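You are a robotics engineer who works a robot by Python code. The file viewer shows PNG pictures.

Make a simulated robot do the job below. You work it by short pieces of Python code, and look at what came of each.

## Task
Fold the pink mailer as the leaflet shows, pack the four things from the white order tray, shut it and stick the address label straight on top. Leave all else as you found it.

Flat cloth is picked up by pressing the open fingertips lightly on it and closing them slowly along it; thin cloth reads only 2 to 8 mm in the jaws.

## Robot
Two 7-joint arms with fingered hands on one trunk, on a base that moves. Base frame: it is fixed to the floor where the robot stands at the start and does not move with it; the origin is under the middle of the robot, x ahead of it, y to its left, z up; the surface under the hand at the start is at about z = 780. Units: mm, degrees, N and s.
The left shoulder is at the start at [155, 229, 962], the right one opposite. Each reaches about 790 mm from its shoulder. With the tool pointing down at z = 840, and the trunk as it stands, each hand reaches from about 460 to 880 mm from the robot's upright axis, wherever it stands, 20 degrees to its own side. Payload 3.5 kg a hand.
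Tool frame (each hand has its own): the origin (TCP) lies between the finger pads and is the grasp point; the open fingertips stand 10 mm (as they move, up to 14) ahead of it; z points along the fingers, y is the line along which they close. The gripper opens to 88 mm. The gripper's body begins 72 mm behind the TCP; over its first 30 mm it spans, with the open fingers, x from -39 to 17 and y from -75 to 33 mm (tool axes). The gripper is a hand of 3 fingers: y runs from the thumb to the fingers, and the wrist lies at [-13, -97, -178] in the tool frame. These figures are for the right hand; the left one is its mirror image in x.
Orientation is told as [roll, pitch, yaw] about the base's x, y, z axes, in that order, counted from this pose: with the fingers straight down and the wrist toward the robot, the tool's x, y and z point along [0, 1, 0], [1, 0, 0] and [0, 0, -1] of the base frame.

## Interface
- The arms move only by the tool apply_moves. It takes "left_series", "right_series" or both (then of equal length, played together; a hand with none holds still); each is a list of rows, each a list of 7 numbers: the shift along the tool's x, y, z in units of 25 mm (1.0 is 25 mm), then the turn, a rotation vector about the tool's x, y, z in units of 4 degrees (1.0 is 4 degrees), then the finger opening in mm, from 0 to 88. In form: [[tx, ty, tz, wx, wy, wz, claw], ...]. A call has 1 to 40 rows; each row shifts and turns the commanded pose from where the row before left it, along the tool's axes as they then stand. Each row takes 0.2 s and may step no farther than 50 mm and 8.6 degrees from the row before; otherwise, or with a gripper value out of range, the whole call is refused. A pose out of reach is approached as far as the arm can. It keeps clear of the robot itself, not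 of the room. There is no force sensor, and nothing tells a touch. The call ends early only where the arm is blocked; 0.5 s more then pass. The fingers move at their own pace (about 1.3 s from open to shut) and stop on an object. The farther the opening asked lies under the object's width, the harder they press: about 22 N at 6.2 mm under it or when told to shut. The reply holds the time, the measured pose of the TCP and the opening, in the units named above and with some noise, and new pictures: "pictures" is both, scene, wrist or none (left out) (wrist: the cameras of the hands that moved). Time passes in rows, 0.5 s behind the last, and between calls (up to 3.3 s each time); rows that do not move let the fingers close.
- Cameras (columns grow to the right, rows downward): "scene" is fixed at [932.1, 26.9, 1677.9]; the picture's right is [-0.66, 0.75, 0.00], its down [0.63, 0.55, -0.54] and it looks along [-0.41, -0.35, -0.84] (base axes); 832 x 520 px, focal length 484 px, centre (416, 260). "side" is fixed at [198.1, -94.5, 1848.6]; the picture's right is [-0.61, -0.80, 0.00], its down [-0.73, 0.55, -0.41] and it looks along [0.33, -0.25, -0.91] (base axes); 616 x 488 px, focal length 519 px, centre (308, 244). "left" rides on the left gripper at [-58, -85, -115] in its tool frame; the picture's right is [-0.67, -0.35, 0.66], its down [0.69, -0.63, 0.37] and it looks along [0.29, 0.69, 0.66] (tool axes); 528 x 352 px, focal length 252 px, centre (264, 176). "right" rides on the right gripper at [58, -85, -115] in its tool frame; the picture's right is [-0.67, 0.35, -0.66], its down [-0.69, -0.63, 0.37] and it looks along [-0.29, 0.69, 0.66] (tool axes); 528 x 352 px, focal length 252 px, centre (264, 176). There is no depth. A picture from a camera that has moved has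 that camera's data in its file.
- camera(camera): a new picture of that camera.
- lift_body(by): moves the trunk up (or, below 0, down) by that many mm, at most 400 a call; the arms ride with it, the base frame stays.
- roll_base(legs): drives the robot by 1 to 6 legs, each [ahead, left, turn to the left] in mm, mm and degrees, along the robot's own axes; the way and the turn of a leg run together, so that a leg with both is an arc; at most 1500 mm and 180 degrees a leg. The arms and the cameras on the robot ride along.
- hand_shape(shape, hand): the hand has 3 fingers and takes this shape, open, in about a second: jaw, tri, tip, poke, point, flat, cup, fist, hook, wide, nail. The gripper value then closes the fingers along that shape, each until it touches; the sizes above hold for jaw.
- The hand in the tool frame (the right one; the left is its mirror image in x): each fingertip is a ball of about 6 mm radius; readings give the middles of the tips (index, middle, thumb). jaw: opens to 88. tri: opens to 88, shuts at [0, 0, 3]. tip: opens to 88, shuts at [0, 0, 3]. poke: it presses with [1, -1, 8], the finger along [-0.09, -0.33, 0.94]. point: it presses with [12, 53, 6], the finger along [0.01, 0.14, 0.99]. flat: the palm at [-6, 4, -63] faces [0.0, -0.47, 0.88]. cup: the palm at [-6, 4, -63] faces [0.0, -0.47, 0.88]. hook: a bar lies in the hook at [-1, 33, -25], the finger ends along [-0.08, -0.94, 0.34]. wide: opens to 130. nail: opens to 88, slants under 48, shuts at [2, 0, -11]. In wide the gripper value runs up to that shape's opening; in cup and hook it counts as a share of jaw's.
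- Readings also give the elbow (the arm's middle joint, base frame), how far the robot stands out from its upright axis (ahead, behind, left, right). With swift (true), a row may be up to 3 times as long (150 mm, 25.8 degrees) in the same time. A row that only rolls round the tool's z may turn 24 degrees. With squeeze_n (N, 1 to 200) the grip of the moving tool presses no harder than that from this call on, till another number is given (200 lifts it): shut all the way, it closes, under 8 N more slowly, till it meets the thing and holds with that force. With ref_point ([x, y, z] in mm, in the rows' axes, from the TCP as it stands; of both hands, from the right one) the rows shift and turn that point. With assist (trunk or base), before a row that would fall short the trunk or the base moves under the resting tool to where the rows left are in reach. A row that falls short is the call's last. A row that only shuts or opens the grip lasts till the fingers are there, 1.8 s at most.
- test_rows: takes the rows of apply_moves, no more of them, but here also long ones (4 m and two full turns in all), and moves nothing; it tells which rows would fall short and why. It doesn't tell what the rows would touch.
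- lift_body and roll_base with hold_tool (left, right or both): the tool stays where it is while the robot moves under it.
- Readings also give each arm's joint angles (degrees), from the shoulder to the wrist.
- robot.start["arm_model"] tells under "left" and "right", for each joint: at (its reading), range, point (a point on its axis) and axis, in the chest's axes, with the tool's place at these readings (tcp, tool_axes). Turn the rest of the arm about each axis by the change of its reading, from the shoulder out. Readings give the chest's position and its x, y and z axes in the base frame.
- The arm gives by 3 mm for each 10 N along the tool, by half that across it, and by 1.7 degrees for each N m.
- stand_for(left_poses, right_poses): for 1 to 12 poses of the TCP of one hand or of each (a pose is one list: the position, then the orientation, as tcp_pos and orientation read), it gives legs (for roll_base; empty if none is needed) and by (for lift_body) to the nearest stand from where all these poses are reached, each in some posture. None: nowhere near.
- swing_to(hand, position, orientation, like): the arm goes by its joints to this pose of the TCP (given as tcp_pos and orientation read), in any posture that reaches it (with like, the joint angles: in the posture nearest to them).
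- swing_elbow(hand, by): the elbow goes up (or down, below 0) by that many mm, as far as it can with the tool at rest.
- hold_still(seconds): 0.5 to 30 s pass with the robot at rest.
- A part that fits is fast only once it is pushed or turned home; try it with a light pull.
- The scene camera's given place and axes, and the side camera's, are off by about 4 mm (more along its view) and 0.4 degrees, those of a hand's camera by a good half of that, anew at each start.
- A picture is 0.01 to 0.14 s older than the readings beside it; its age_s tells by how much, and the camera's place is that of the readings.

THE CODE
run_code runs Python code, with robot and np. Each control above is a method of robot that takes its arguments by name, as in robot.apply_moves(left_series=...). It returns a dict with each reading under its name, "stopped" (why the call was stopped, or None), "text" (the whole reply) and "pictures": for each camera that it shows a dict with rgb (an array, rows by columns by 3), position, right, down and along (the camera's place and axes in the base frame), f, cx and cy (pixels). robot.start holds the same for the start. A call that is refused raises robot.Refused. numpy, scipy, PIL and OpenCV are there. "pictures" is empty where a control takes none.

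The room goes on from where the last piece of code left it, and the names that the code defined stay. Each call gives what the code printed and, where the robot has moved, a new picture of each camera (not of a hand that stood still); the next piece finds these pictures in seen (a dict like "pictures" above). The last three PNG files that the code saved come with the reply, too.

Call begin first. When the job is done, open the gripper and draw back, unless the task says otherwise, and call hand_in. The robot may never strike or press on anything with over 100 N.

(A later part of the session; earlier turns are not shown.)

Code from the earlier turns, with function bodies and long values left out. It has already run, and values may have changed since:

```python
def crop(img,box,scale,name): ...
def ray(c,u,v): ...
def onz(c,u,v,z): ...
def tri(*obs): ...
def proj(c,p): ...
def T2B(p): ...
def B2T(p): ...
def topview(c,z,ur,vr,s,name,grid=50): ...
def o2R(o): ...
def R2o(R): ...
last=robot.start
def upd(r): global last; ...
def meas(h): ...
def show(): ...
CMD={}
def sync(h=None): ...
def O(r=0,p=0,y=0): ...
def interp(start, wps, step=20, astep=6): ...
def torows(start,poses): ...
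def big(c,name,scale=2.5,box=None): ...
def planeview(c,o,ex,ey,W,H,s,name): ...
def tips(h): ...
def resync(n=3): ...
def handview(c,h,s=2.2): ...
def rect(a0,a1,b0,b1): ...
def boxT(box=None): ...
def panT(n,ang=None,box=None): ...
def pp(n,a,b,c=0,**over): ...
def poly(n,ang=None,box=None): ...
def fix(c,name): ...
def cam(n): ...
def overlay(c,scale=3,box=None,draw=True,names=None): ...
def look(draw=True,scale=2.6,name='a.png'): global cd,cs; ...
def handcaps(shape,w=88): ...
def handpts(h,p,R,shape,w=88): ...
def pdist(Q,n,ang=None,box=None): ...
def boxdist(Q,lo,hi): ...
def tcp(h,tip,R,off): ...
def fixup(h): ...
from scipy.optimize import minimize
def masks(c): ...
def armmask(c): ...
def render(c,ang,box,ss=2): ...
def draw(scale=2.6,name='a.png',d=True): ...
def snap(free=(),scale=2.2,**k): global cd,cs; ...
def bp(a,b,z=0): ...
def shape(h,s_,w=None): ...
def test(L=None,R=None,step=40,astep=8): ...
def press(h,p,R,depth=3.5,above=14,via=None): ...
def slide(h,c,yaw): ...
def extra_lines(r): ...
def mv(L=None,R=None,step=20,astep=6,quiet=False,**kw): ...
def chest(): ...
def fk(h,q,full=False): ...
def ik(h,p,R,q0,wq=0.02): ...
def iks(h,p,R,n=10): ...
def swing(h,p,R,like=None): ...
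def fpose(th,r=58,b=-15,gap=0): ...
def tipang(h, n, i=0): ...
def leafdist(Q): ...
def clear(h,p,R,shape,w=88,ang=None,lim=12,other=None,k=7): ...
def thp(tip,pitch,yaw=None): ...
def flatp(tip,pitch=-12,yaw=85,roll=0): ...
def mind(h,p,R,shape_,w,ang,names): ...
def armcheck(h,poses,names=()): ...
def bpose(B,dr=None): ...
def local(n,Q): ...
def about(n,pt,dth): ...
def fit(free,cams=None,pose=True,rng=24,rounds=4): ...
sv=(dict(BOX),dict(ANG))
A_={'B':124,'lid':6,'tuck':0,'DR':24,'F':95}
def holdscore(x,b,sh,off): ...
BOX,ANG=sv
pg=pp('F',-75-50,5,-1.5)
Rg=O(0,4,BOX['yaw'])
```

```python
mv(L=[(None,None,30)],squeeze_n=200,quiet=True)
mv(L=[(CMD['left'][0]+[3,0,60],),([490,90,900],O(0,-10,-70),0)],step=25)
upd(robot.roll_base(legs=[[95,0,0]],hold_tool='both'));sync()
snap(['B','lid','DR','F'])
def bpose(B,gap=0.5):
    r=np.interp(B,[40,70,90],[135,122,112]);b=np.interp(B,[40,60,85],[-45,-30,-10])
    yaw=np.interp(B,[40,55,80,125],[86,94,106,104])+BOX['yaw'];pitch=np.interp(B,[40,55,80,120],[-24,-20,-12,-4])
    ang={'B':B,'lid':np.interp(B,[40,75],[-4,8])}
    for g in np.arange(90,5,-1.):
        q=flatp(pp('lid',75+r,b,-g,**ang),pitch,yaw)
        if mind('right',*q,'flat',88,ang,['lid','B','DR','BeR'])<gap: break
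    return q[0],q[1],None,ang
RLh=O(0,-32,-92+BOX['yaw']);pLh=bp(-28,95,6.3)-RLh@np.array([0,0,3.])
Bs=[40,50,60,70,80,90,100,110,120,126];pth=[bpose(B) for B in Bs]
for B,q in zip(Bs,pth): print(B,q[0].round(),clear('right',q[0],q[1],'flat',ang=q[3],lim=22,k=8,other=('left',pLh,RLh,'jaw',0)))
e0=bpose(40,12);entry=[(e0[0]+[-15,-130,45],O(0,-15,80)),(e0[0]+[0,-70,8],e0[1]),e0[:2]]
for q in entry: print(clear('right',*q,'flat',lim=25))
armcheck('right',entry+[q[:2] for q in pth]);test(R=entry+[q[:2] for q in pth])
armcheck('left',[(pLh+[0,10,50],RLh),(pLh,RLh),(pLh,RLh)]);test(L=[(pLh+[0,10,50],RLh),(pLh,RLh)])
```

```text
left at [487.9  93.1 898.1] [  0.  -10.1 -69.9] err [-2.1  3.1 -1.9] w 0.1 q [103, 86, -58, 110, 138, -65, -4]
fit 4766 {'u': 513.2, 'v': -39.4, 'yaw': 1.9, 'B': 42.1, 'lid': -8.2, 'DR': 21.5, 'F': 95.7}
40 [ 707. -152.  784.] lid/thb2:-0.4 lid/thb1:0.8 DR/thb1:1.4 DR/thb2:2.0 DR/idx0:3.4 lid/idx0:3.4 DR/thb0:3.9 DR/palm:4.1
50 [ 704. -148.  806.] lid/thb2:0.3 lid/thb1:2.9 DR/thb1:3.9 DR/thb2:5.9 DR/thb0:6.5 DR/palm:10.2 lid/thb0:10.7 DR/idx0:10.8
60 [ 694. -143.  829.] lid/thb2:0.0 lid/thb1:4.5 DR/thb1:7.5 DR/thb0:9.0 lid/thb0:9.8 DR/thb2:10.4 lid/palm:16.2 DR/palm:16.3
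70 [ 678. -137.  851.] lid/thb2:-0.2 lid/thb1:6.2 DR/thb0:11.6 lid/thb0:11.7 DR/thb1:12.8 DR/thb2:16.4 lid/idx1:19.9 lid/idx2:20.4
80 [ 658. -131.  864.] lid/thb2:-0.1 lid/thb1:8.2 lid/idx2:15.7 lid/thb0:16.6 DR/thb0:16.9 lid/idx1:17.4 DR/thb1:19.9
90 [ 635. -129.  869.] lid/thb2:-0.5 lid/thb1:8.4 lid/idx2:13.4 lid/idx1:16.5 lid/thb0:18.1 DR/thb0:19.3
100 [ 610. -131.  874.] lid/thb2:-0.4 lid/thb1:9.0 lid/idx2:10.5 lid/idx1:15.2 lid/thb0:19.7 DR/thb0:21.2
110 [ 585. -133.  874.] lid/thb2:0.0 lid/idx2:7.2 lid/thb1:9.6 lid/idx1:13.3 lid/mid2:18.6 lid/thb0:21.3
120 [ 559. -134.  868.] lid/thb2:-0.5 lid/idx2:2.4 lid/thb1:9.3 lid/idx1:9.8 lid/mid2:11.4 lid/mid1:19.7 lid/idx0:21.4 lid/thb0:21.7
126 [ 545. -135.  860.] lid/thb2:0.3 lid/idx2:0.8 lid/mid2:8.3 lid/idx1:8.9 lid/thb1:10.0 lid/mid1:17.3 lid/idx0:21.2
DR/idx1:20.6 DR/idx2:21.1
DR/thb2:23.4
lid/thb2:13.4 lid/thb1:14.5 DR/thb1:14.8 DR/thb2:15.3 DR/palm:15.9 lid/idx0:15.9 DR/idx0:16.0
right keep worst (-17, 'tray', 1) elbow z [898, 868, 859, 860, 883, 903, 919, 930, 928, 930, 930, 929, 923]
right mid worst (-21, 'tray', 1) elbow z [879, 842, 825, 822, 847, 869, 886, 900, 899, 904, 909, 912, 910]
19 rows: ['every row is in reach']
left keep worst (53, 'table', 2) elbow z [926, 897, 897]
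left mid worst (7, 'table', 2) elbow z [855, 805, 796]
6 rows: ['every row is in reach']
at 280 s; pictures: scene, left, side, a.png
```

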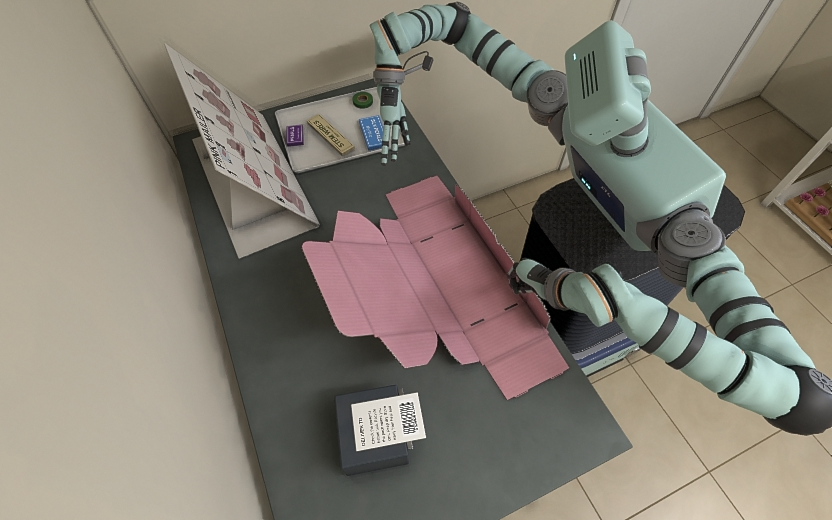

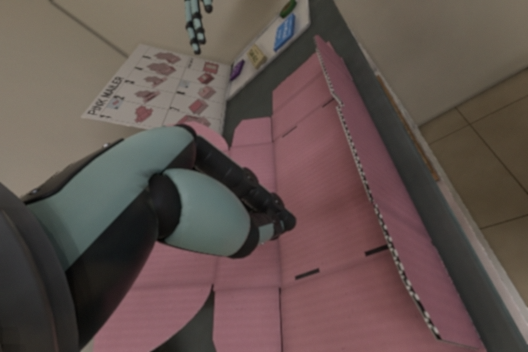

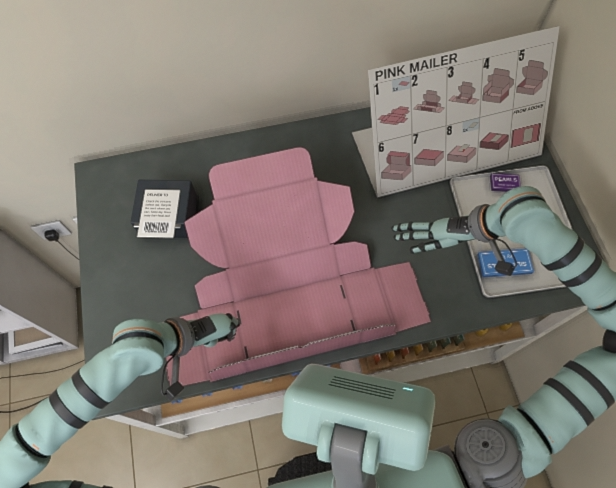

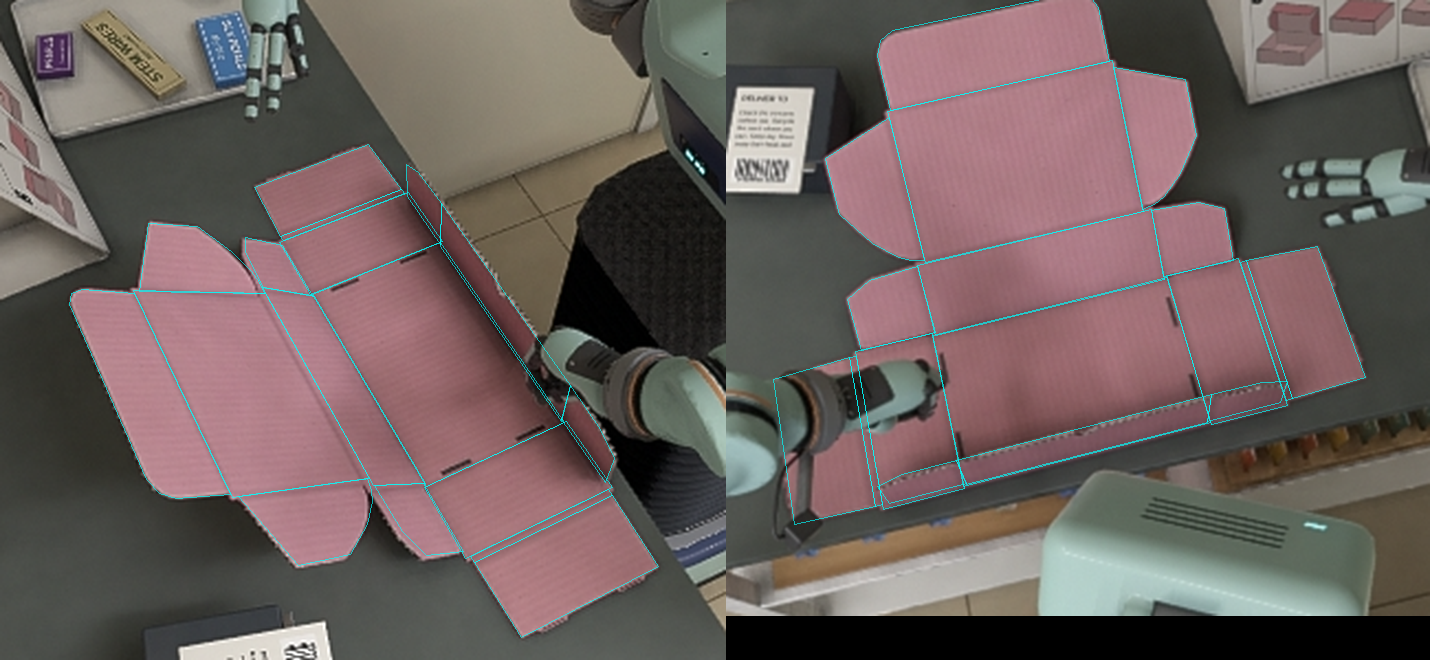

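```python
print(chest()[0].round(),chest()[1].round(2)[:,2])
r=upd(robot.lift_body(by=90,hold_tool='both'));print(extra_lines(r));sync();show();print(chest()[0].round(),chest()[1].round(2)[:,2])
armcheck('right',entry+[q[:2] for q in pth]);test(R=entry+[q[:2] for q in pth])
```

```text
[120. -61. 946.] [ 0.42 -0.    0.91]
[]
left [485.3  93.6 897.5] [  0.  -10.1 -69.8] w 0.1 jaw elb [ 271.  440. 1092.] q [ 81.  88. -65. 125. 120. -43.  -9.]
right [ 558.  -330.1  929.5] [-0.  -0.4 60.3] w 0.3 flat elb [ 271. -566. 1067.] q [ 69.  84. -41. 103. 131. -76.  -6.]
t 282.2 base [-8.0, -61.7, -25.0] [ 19. -59.   0.] trunk [-139.0, 315.0] out [600.0, 246.0, 570.0, 568.0]
[  73.  -60. 1053.] [ 0.27 -0.    0.96]
right keep worst (44, 'tray', 1) elbow z [981, -981, -976, -980, -996, -1012, 1027, 1022, 1015, 1014, 1015, 1013, 1009]
right mid worst (44, 'tray', 1) elbow z [966, -981, -976, -980, -996, -1013, 1027, 993, 958, 949, 949, 951, 952]
19 rows: ['right hand would fall short: row 6, 7, 10, 11 (row 6: the arm is stretched; short by 6.0 mm and 1.0 degrees; another posture of the arm reaches the last pose; with assist the robot looks for a place from which the rows are in reach)']
at 282 s; pictures: scene, side
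```

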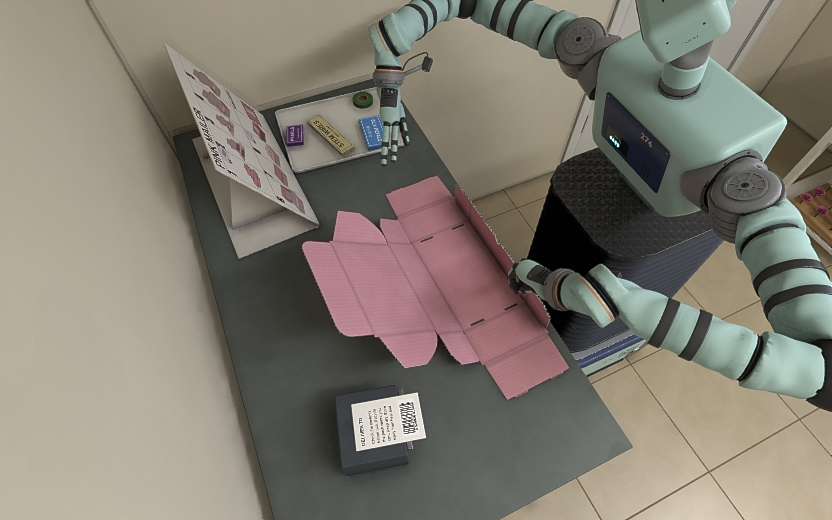

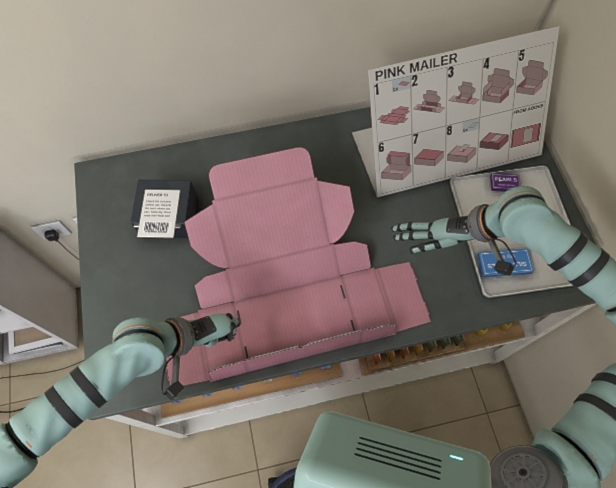

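```python
upd(robot.roll_base(legs=[[60,0,0]],hold_tool='both'));sync();show()
armcheck('right',entry+[q[:2] for q in pth]);test(R=entry+[q[:2] for q in pth])
armcheck('left',[(pLh+[0,10,50],RLh),(pLh,RLh),(pLh,RLh)]);test(L=[(pLh+[0,10,50],RLh),(pLh,RLh)])
print(clear('left',pLh,RLh,'jaw',0,ang={'B':124,'lid':6},lim=25,k=14))
```

```text
left [486.   94.7 897.1] [ -0.  -10.  -69.5] w 0.1 jaw elb [ 294.  454. 1110.] q [ 79.  96. -64. 138. 114. -38.  -3.]
right [ 559.6 -328.1  929.5] [ 0.  -0.3 60.4] w 0.3 flat elb [ 279. -582. 1095.] q [ 61.  96. -37. 117. 133. -67.  -6.]
t 284.0 base [50.2, -86.8, -24.8] [ 82. -58.   0.] trunk [-138.0, 317.0] out [541.0, 258.0, 584.0, 591.0]
right keep worst (36, 'tray', 1) elbow z [961, 932, 923, 923, 942, 959, 974, 984, 984, 987, 989, 988, 983]
right mid worst (28, 'tray', 1) elbow z [938, 904, 887, 880, 899, 914, 927, 939, 941, 948, 955, 961, 961]
19 rows: ['every row is in reach']
left keep worst (53, 'table', 2) elbow z [966, 933, 933]
left mid worst (42, 'table', 2) elbow z [922, 872, 862]
6 rows: ['every row is in reach']
base/thb2:-2.2 table/thb2:0.3 base/mid2:3.6 base/idx2:4.0 table/mid2:6.1 table/idx2:6.5 base/thb1:6.6 SL/thb1:8.2 SL/thb2:8.6 table/thb1:9.1 DL/flange:11.6 DL/palm:13.0 lid/palm:14.0 base/idx1:14.6
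at 284 s; pictures: scene, side
```

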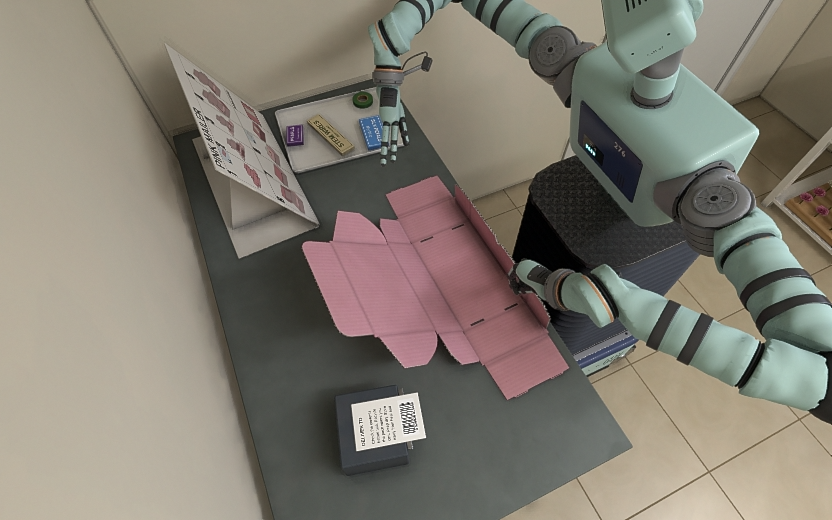

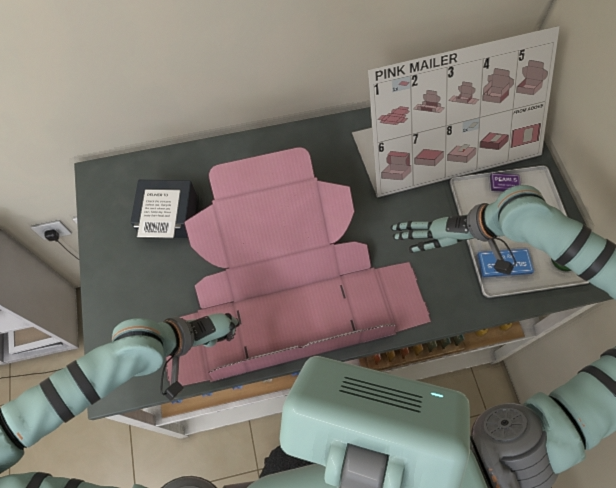

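```python
press('left',pLh+[0,0,2.2],RLh,depth=6,via=[(pLh+[0,10,50],RLh)])
for q in entry:
    mv(R=[q],step=20,quiet=True);print(B2T(last['right_elbow']).round())
fixup('right')
mv(R=[bpose(B)[:2] for B in np.arange(42,91,4)],step=10);print(B2T(last['right_elbow']).round(),tips('left')[:,2].round(1))
ANG.update(B=88,lid=8);snap(['B','lid','DR'])
```

```text
left at [481.1  57.  791.5] [  0.3 -31.9 -90.5] err [-1.   0.8  3.5] w 0.1 q [42, 72, -47, 118, 147, -43, -69]
 tips z [789.1 789.4 790.6] [[-5.9, -0.7, 2.4], [9.1, 0.7, 2.9], [0.9, 0.0, 1.1]]
[ 409. -487.  962.]
[ 435. -423.  935.]
[ 445. -391.  922.]
right at [ 634.  -128.2  869.9] [-1.000e-01 -1.050e+01  1.072e+02] err [-0.9  0.8  0.9] w 0.3 q [79, 44, -47, 78, 142, -95, -35]
[ 459. -422.  984.] [789.5 788.7 791.5]
fit 5074 {'u': 512.8, 'v': -40.2, 'yaw': 1.6, 'B': 70.8, 'lid': 32.4, 'DR': 34.0}
at 299 s; pictures: scene, right, left, side, a.png
```

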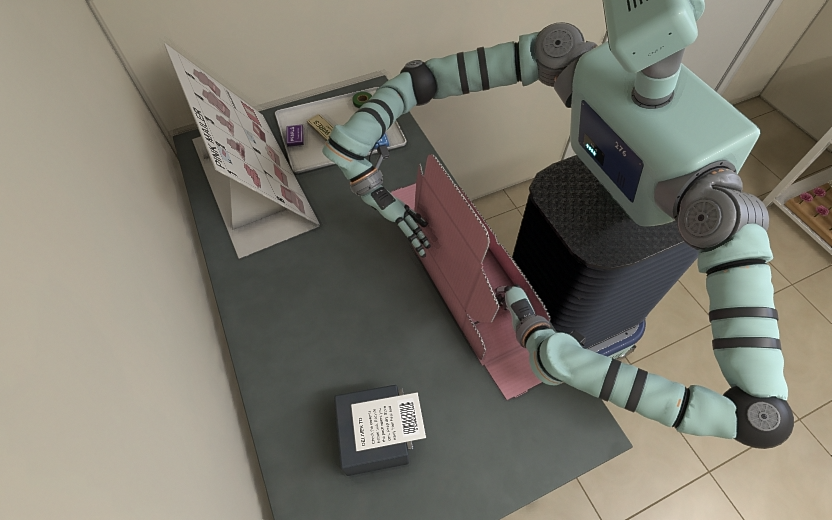

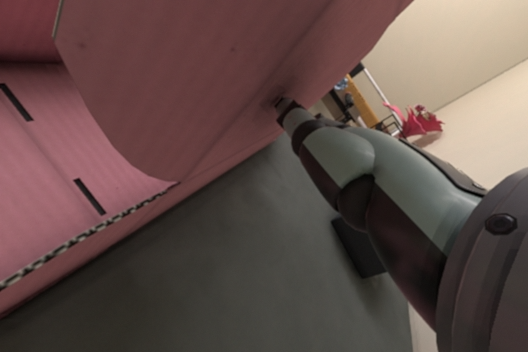

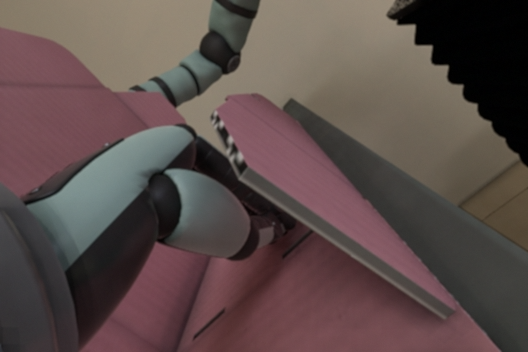

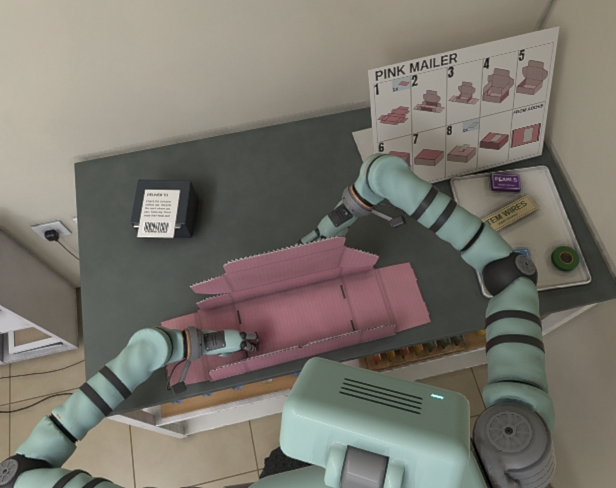

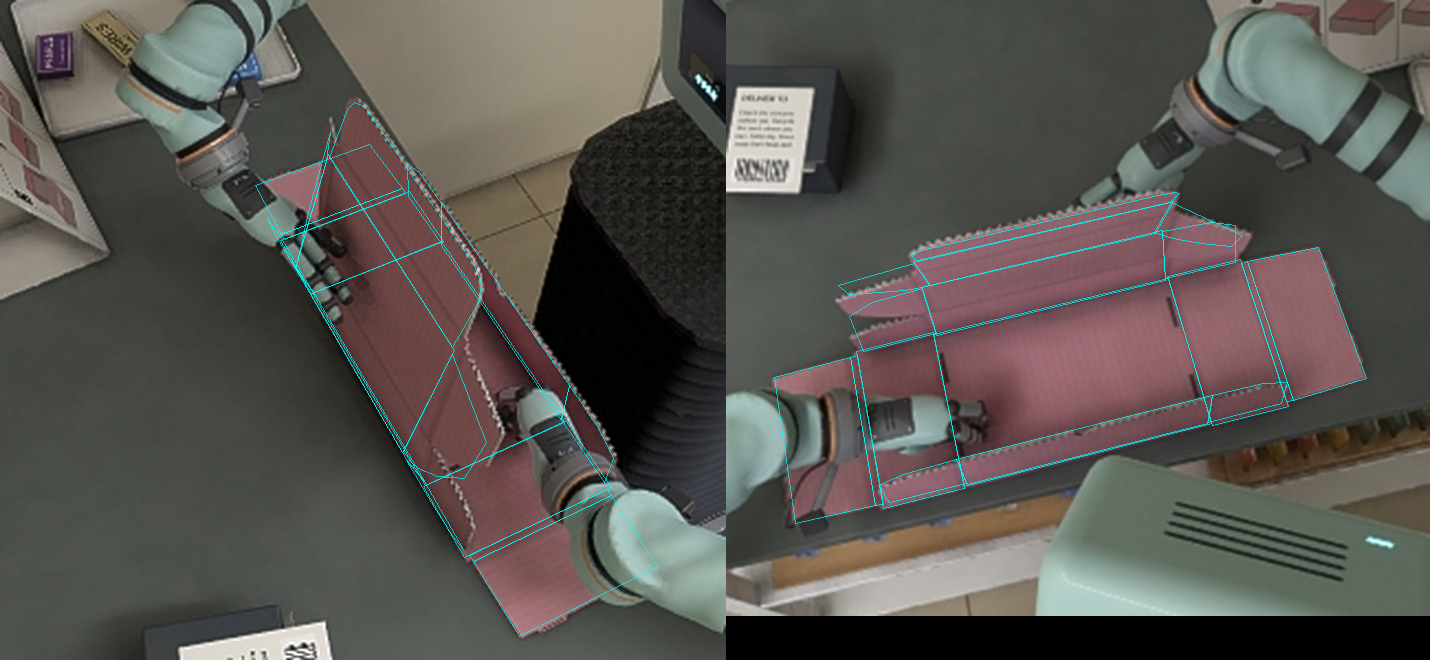

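```python
ANG.update(B=88,lid=8,DR=21)
mv(R=[bpose(B)[:2] for B in np.arange(94,119,4)],step=10);print(tips('left')[:,2].round(1),last['right_fingertips'])
ANG.update(B=116,lid=8);cs=cam('scene');cd=cam('side');draw(2.2,'b.png')
mv(R=[bpose(B,g)[:2] for B,g in[(110,2),(100,3),(90,5),(80,8),(70,10)]],step=12)
ANG.update(B=82,lid=2);cs=cam('scene');cd=cam('side');draw(2.2)
```

```text
right at [ 560.1 -133.8  869.7] [-1.000e-01 -4.800e+00  1.057e+02] err [-3.2  1.3  0.1] w 0.3 q [74, 53, -48, 102, 134, -87, -23]
[789.5 788.7 791.5] [[9.6, 81.7, -19.6], [-8.7, 89.3, -17.3], [26.0, 49.4, -39.4]]
right at [ 686.  -139.1  848.2] [ -0.4 -15.3 102.7] err [-1.1 -0.3  0.1] w 0.3 q [79, 38, -44, 59, 144, -97, -44]
at 309 s; pictures: scene, right, side, b.png, a.png
```

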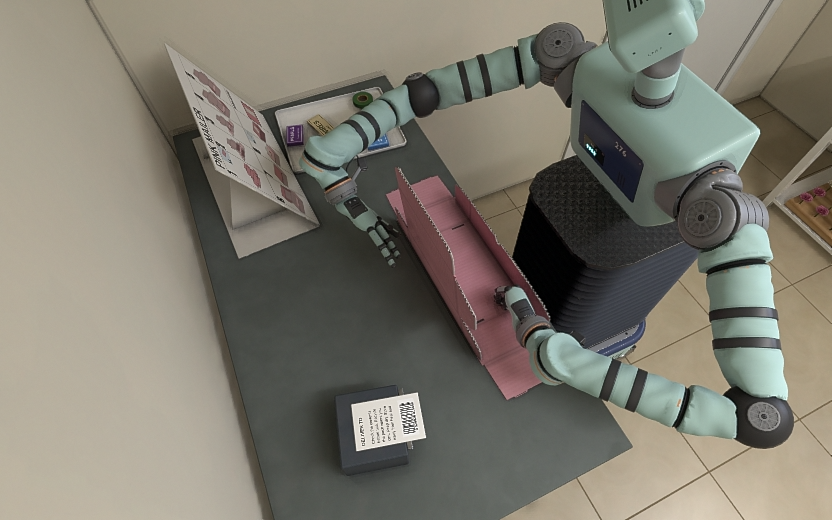

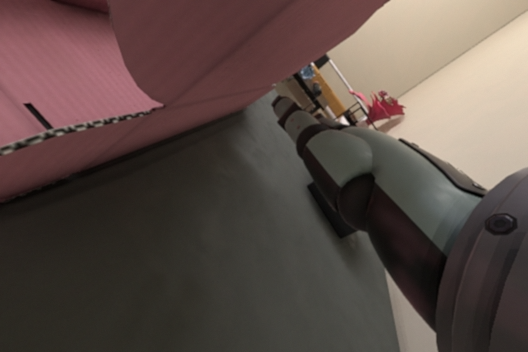

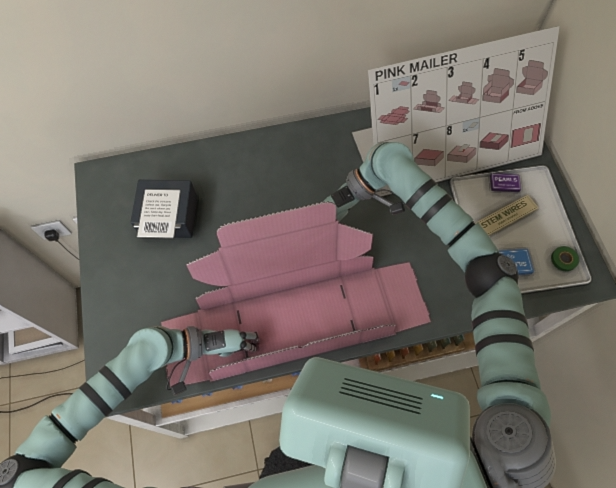

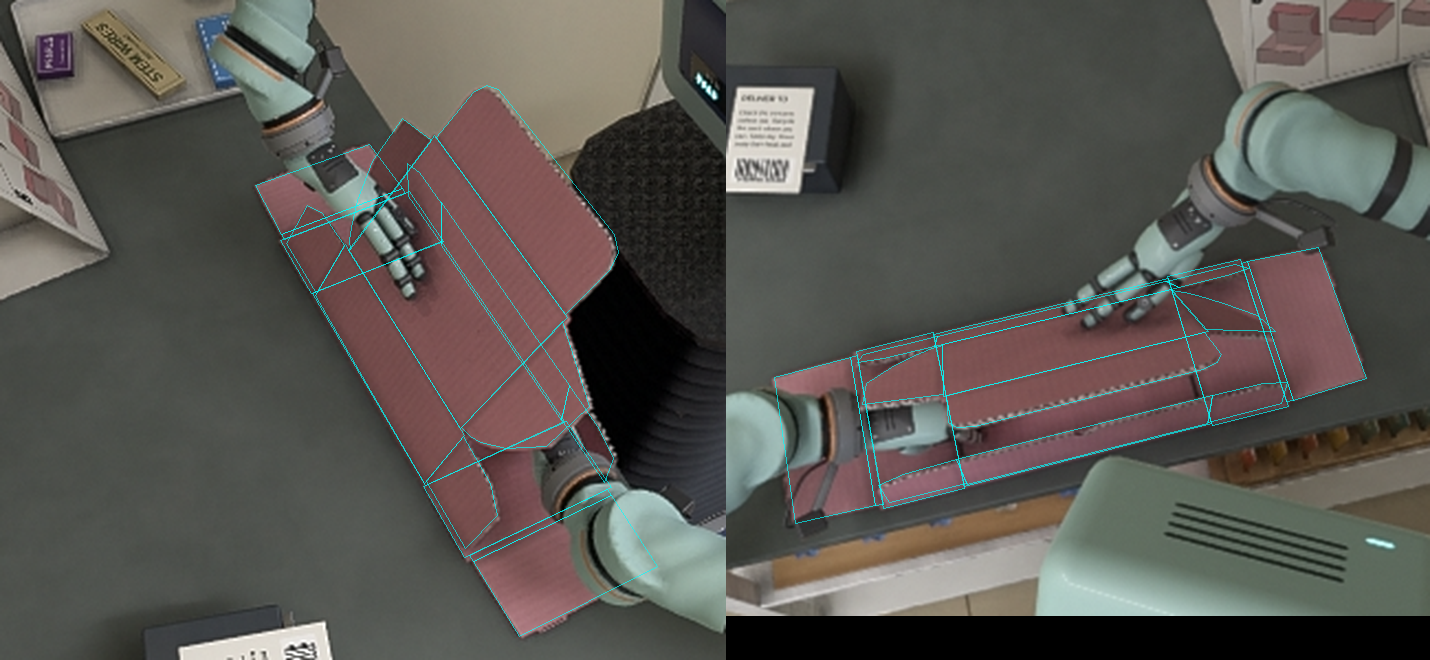

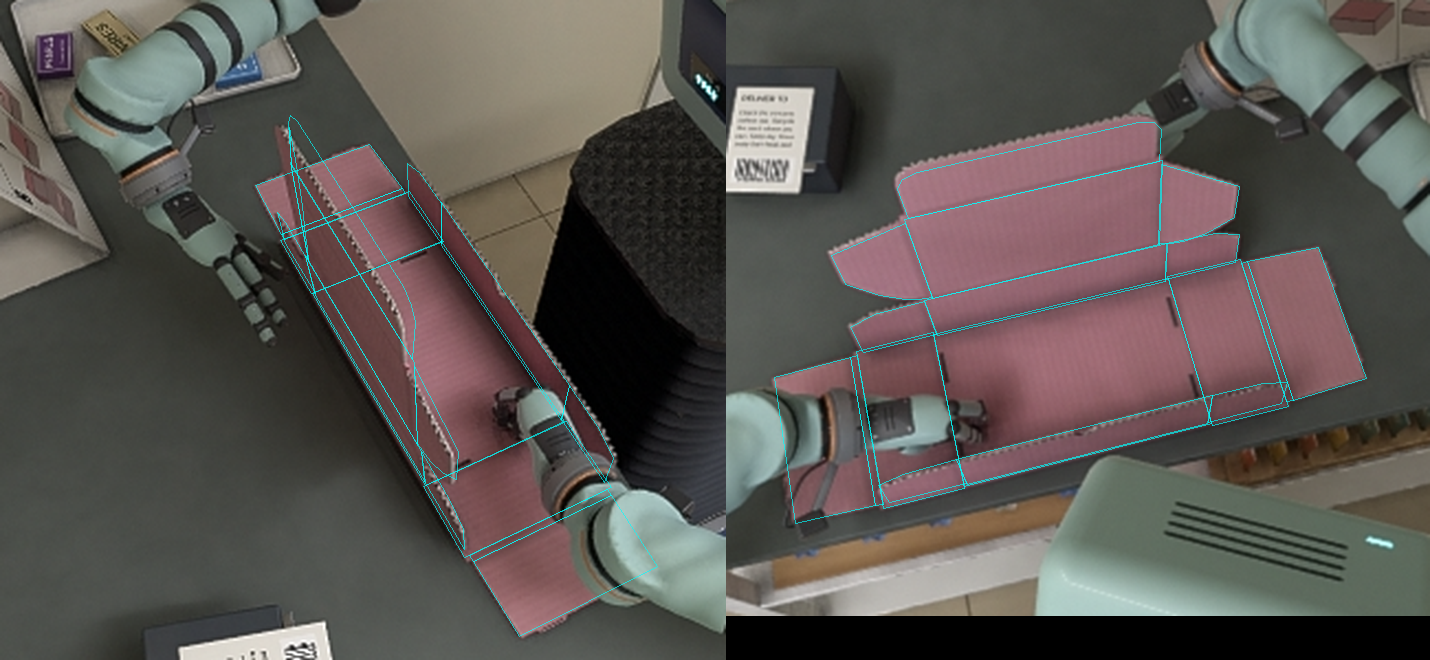

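```python
ANG.update(B=83,lid=0,tuck=0);fit(['B','lid'],pose=False,rng=4)
mv(R=[bpose(B)[:2] for B in np.arange(82,123,4)],step=12)
mv(R=[bpose(B,g)[:2] for B,g in[(114,2),(104,3),(94,5),(84,8),(76,10)]],step=12)
ANG.update(B=88,lid=0);snap(['B','lid'],pose=False,rng=4,scale=2.6)
```

```text
fit 5108 {'B': 82.2, 'lid': 1.1}
right at [ 552.7 -134.4  865.1] [ -0.2  -4.5 105.8] err [-0.6  1.1 -0.1] w 0.3 q [73, 54, -48, 104, 133, -86, -22]
right at [ 672.2 -134.2  862.1] [ -0.  -13.3 105.7] err [-2.4  0.8  3.2] w 0.3 q [80, 40, -45, 63, 145, -99, -42]
fit 4948 {'B': 91.7, 'lid': 0.6}
at 318 s; pictures: scene, right, side, a.png
```

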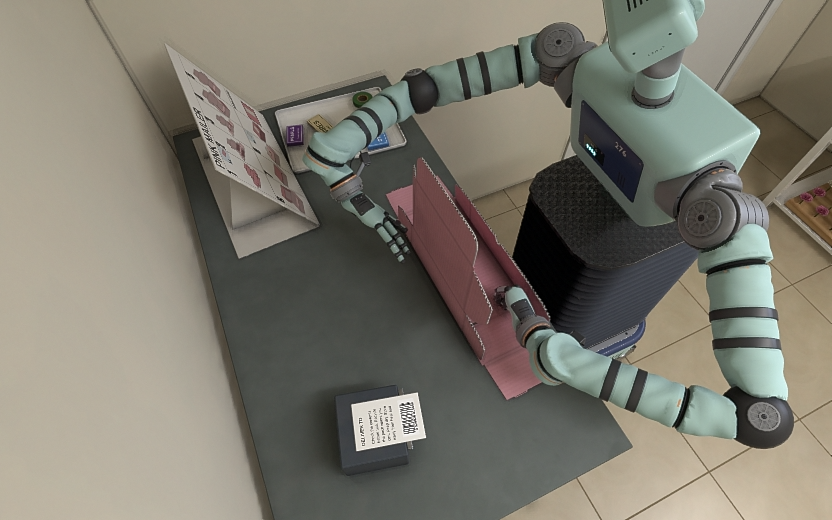

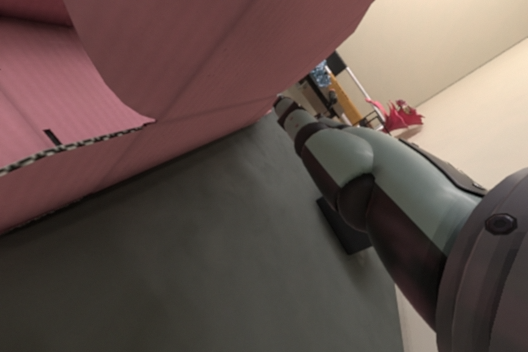

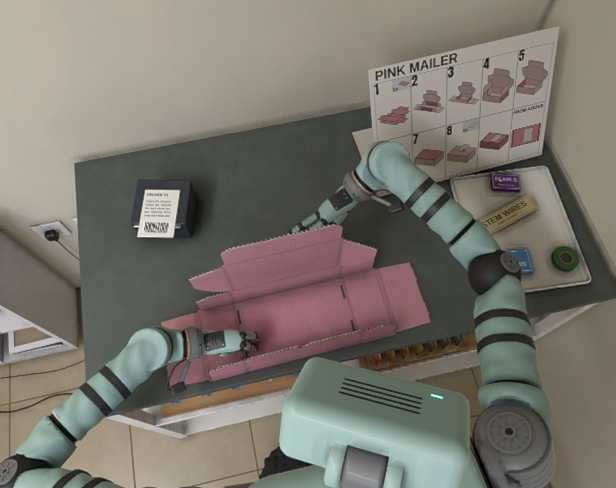

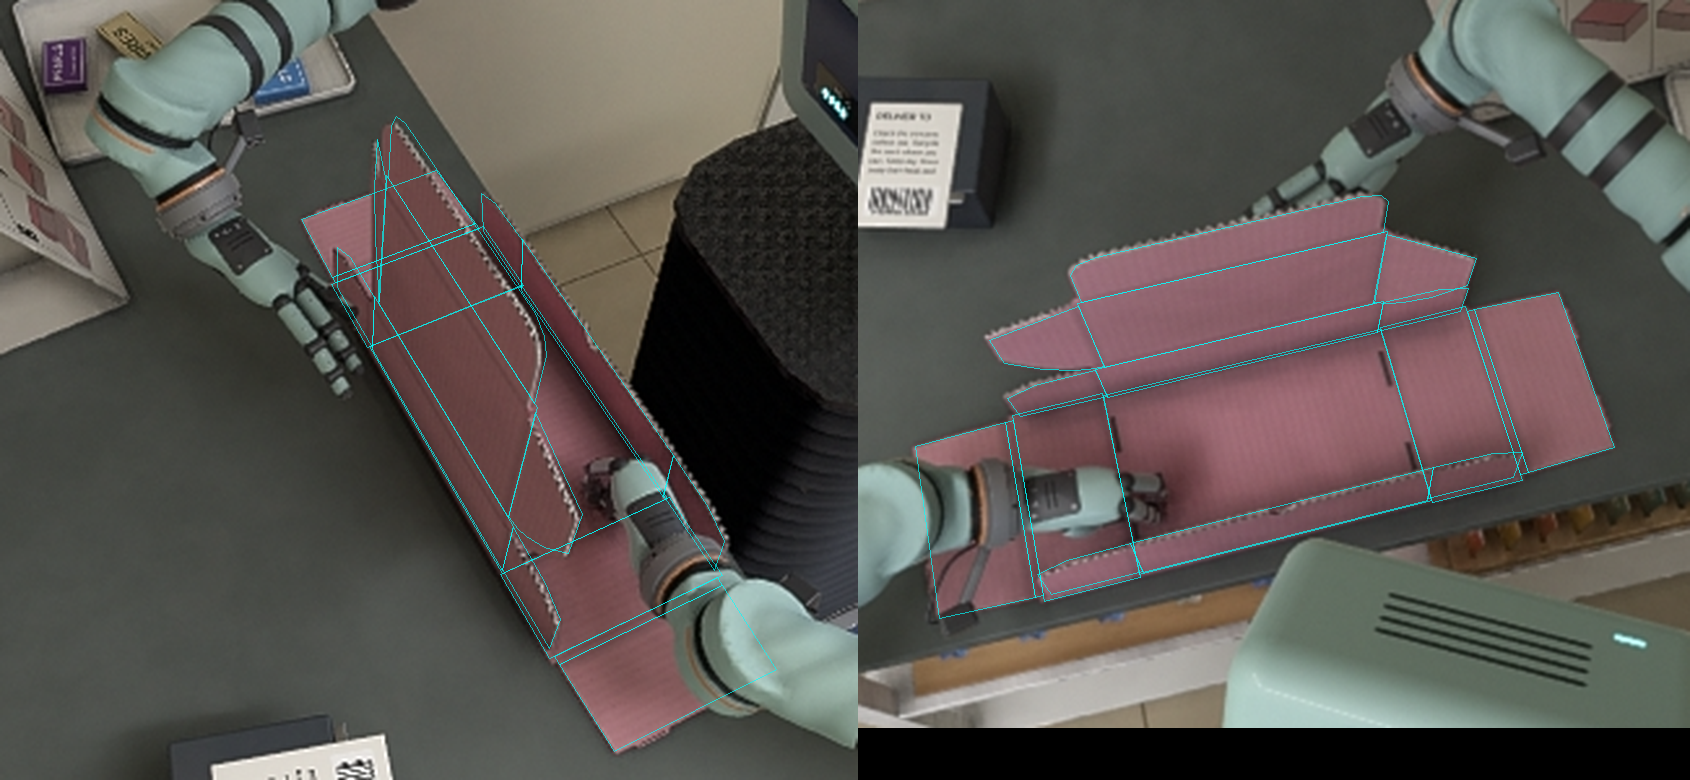

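```python
p_,R_,_=CMD['right']
ex_=[(p_+[5,-90,20],O(0,-12,95)),([660,-330,930],O(0,-5,85)),([540,-330,920],O(0,-5,85))]
for q in ex_: print(clear('right',*q,'flat',lim=25))
armcheck('right',ex_)
mv(R=ex_,step=22);shape('right','point',0);fixup('right');print(last['right_fingertips'])
def pt(h,tip,pitch,yaw,roll=0):
    R_=O(roll,pitch,yaw+BOX['yaw']);return tcp(h,tip,R_,'point'),R_
def Fin(th,gap=0): return pt('right',pp('F',-75-60,-35,6+gap,F=th),-12,92)
def Bin(th,gap=0): return pt('right',pp('B',75+62,-40,6+gap,B=th),-12,70)
def Din(th,gap=0): return pt('right',pp('DR',240,-160,6+gap,DR=th),-15,65)
for nm,q,a_ in[('F',Fin(95),{}),('F',Fin(66),{'F':66}),('B',Bin(91),{}),('B',Bin(76),{'B':76}),('D',Din(21),{}),('D',Din(-18),{'DR':-18})]:
    print(nm,q[0].round(),clear('right',*q,'point',ang=a_,lim=20,other=('left',*meas('left'),'jaw',0)))
test(R=[Din(21,25),Din(-18),Din(21,25),(Fin(95,25)[0]+[0,0,40],Fin(95)[1]),Fin(95,10),Fin(66),Fin(95,10),Bin(91,10),Bin(76)])
```

```text
right keep worst (88, 'wall', 2) elbow z [992, 1036, 1069]
right mid worst (84, 'tray', 0) elbow z [971, 1007, 1012]
right at [ 536.  -331.4  920.4] [-0.3 -5.3 84.9] err [-4.  -1.4  0.4] w 0.3 q [53, 92, -30, 110, 152, -79, -34]
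[[11.3, 52.8, 0.0], [-7.7, -5.5, -48.2], [14.8, 26.4, -23.1]]
F [ 467. -130.  828.] F/thb2:-5.5 F/thb1:-3.6 F/idx1:-2.0 F/idx2:-1.5 F/thb0:7.0 F/idx0:9.5 FeR/thb0:11.8
F [ 437. -131.  827.] F/idx2:0.0 F/thb2:2.8 F/thb1:4.3 F/idx1:4.4 F/thb0:13.3 F/idx0:16.4 FeR/thb0:17.1
B [ 575. -133.  831.] DR/flange:-29.9 DR/palm:-12.0 lid/palm:-12.0 DR/wrist:-9.9 lid/mid0:-7.5 lid/mid1:-6.5 B/mid1:-3.1
B [ 591. -133.  831.] DR/flange:-9.9 lid/mid0:-3.9 lid/mid1:-2.9 B/idx2:0.0 B/mid0:0.2 B/mid1:0.7 DR/palm:1.5
D [ 551. -246.  930.] DR/idx0:-1.6 DR/idx1:-1.4 DR/idx2:-0.3 DR/thb2:13.4
D [ 586. -251.  932.] DR/idx2:0.0 DR/idx1:2.4 DR/idx0:8.3
21 rows: ['every row is in reach']
at 330 s; pictures: scene, right, side
```

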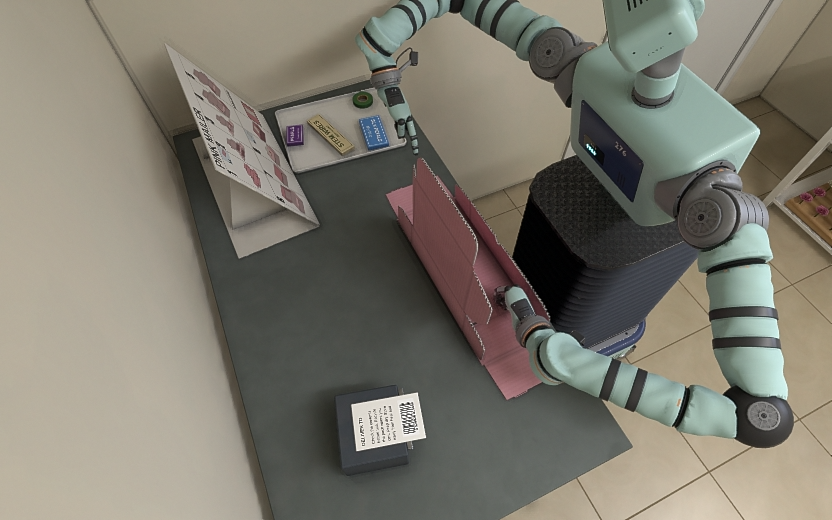

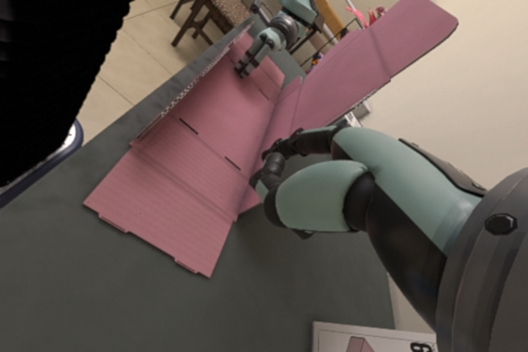

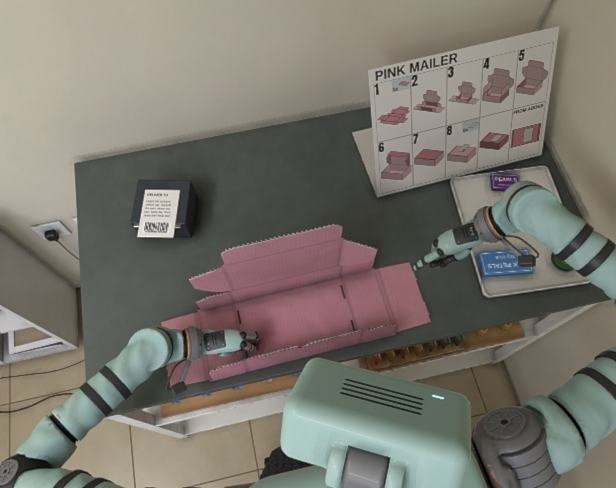

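```python
def Fin(th,gap=0): return pt('right',pp('F',-75-62,-35,6+gap,F=th),-12,108,-14)
for th in(95,66): print(clear('right',*Fin(th),'point',ang={'F':th},lim=20,other=('left',*meas('left'),'jaw',0)))
a0=Fin(95,18);up=(a0[0]+[0,-20,50],a0[1]);print(clear('right',*up,'point',lim=25),'|',clear('right',*a0,'point',lim=25))
armcheck('right',[up,a0,Fin(66)])
if test(R=[up,a0,Fin(66)]):
    mv(R=[up,a0]);fixup('right')
    mv(R=[Fin(t) for t in(95,88,81,74,68)],step=8)
    upd(robot.hold_still(seconds=1.0))
    mv(R=[Fin(t,2) for t in(76,85,93)]+[a0],step=10)
    ANG['F']=90;snap(['F'],pose=False,rng=6,scale=2.6)
```

```text
F/idx1:-2.7 F/idx2:-2.2 F/thb2:-1.2 F/thb1:2.4 F/idx0:10.1 F/thb0:10.5 FeR/thb0:14.5
F/idx2:0.0 F/idx1:2.9 F/thb2:5.3 F/thb1:8.9 F/idx0:15.4 F/thb0:16.9
DR/flange:17.5 | F/idx1:14.2 F/idx2:14.9 DR/flange:15.8 F/thb2:15.8 F/idx0:18.2 F/thb1:18.9 DR/wrist:19.6
right keep worst (67, 'tray', 1) elbow z [973, 938, 938]
right mid worst (62, 'tray', 1) elbow z [966, 932, 940]
9 rows: ['every row is in reach']
right at [ 502.8 -122.2  832.5] [-13.7 -12.  109.6] err [3.6 1.3 1. ] w 80.7 q [57, 58, -43, 121, 116, -66, -34]
right at [ 452.4 -124.8  832.2] [-13.9 -12.1 109.3] err [ 0.3  0.  -0.1] w 80.7 q [53, 62, -42, 133, 110, -62, -27]
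right at [ 497.4 -123.2  832.6] [-14.1 -12.  109.5] err [-1.8  0.2  1.1] w 0.3 q [57, 59, -43, 123, 116, -66, -34]
fit 5000 {'F': 82.0}
at 339 s; pictures: scene, right, side, a.png
```

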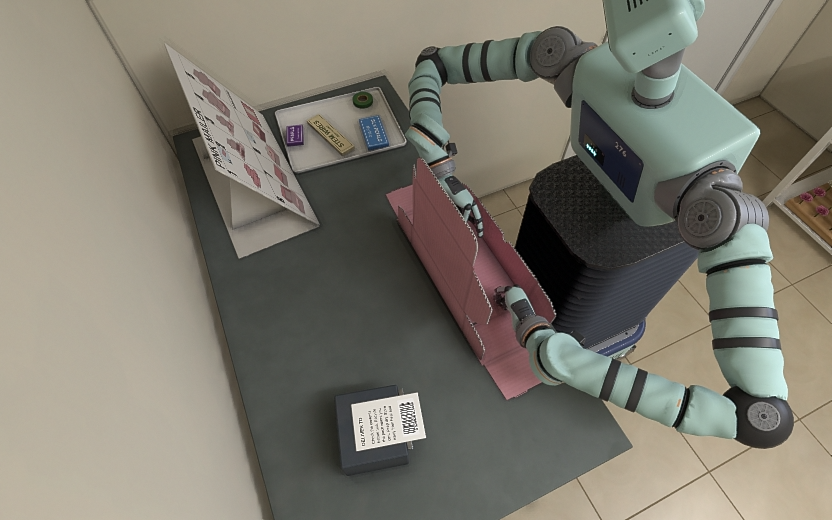

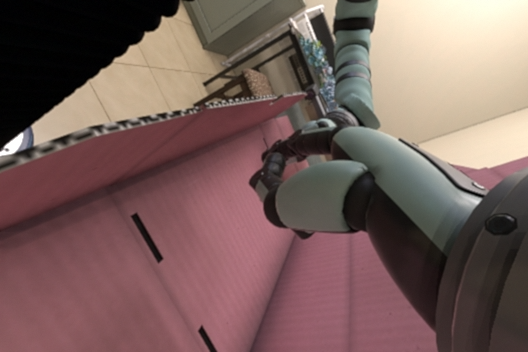

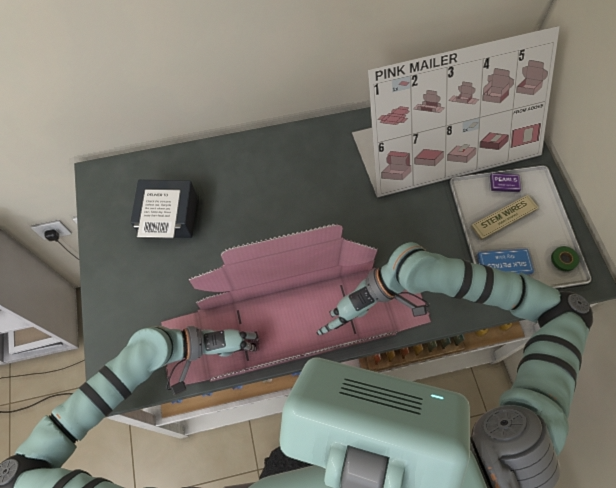

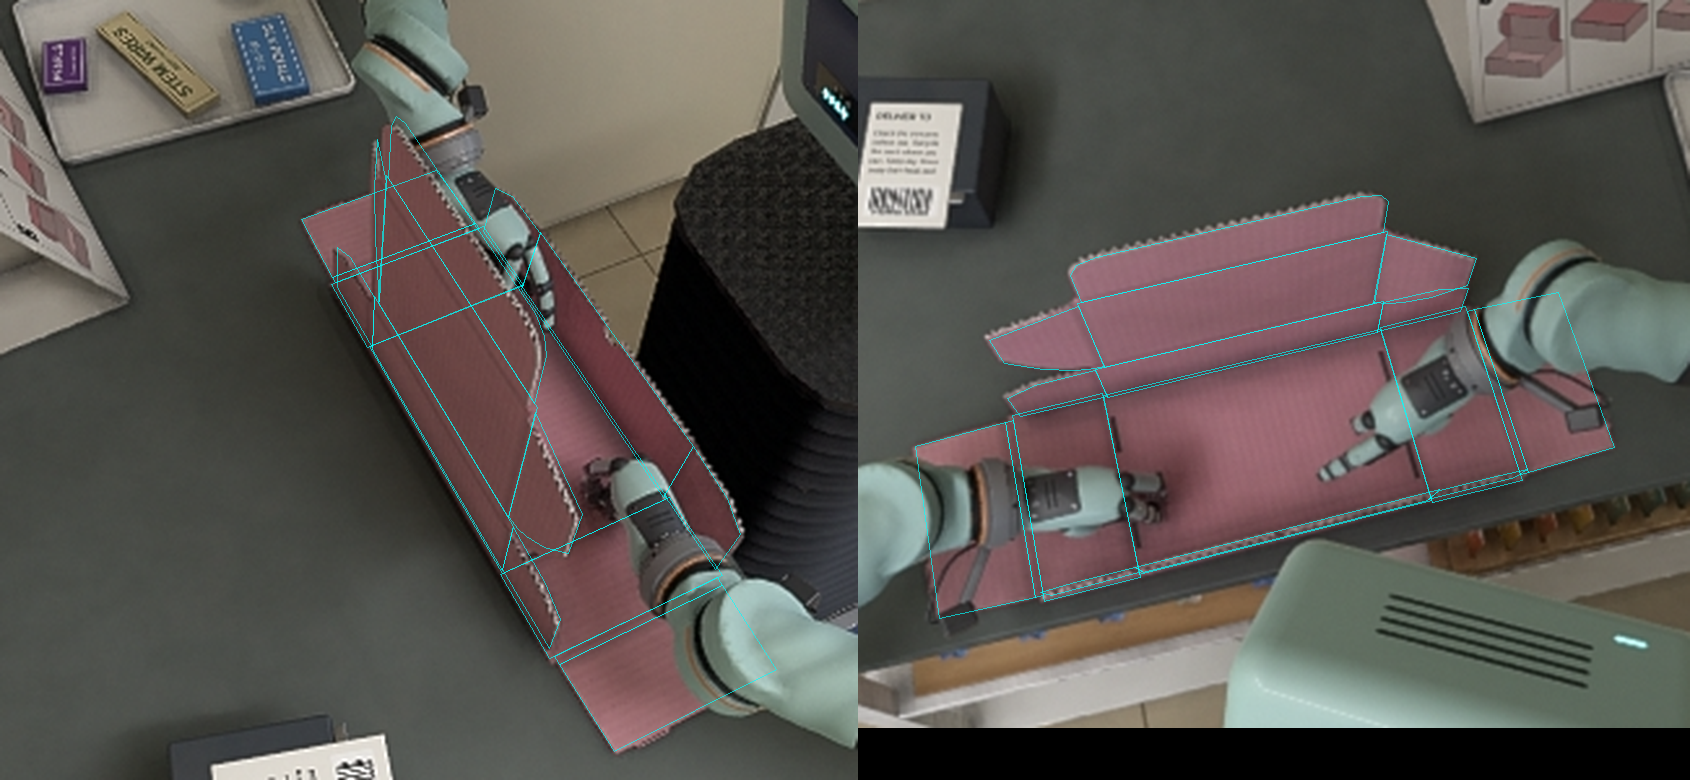

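```python
mv(R=[(up[0]+[-10,-30,10],up[1]),([480,-260,950],O(0,-5,70)),([500,-260,1040],O(0,0,52))],step=25);shape('right','jaw',50);fixup('right')
def wr(dr,gap=0):
    th_=pp('DR',248,-161,6.5+gap,DR=dr);fi=pp('DR',248,-121,-9.5-gap-5,DR=dr)
    d=fi-th_;yaw=np.degrees(np.arctan2(d[1],d[0]));return (th_+fi)/2+[0,0,2.5],O(0,0,yaw),float(np.linalg.norm(d[:2])-12.4)
for dr,g in[(21,5),(21,0),(5,0),(-18,0)]:
    q=wr(dr,g);print(dr,q[0].round(),R2o(q[1]).round(),round(q[2]),clear('right',q[0],q[1],'jaw',q[2],ang={'DR':dr},lim=20))
q=wr(21,5);print(clear('right',q[0]+[0,0,45],q[1],'jaw',q[2],lim=20))
test(R=[(q[0]+[0,0,50],q[1],q[2]),q,wr(-18)])
```

```text
right at [ 496.3 -260.3 1039.8] [-0.1 -0.3 51.7] err [-3.7 -0.3 -0.2] w 0.3 q [80, 95, -30, 129, 136, -82, 34]
21 [ 576. -178.  957.] [ 0.  0. 33.] 38 DR/thb2:4.9 DR/idx0:5.0 DR/idx1:6.0 DR/thb1:6.4 DR/idx2:6.5 lid/idx0:8.5 tuck/palm:9.0
21 [ 576. -178.  957.] [ 0.  0. 43.] 33 DR/thb2:-0.1 DR/idx0:-0.0 DR/idx1:1.0 DR/idx2:1.0 DR/thb1:1.5 lid/idx0:4.4 lid/idx1:6.1
5 [ 585. -179.  957.] [ 0.  0. 59.] 33 DR/thb2:-0.1 DR/idx0:0.0 DR/idx1:1.0 DR/idx2:1.1 DR/thb1:1.5 lid/idx0:4.5 lid/idx1:6.1
-18 [ 598. -176.  957.] [ 0.  0. 82.] 33 DR/idx0:0.0 DR/thb2:-0.0 DR/idx1:1.0 DR/idx2:1.1 DR/thb1:1.5 lid/idx0:4.6 tuck/idx0:5.6
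DR/idx2:8.6 lid/idx2:11.3 tuck/idx0:11.9 lid/idx1:12.3 tuck/palm:12.9 tuck/idx1:13.1 tuck/idx2:14.0
12 rows: ['every row is in reach']
at 347 s; pictures: scene, right, side
```

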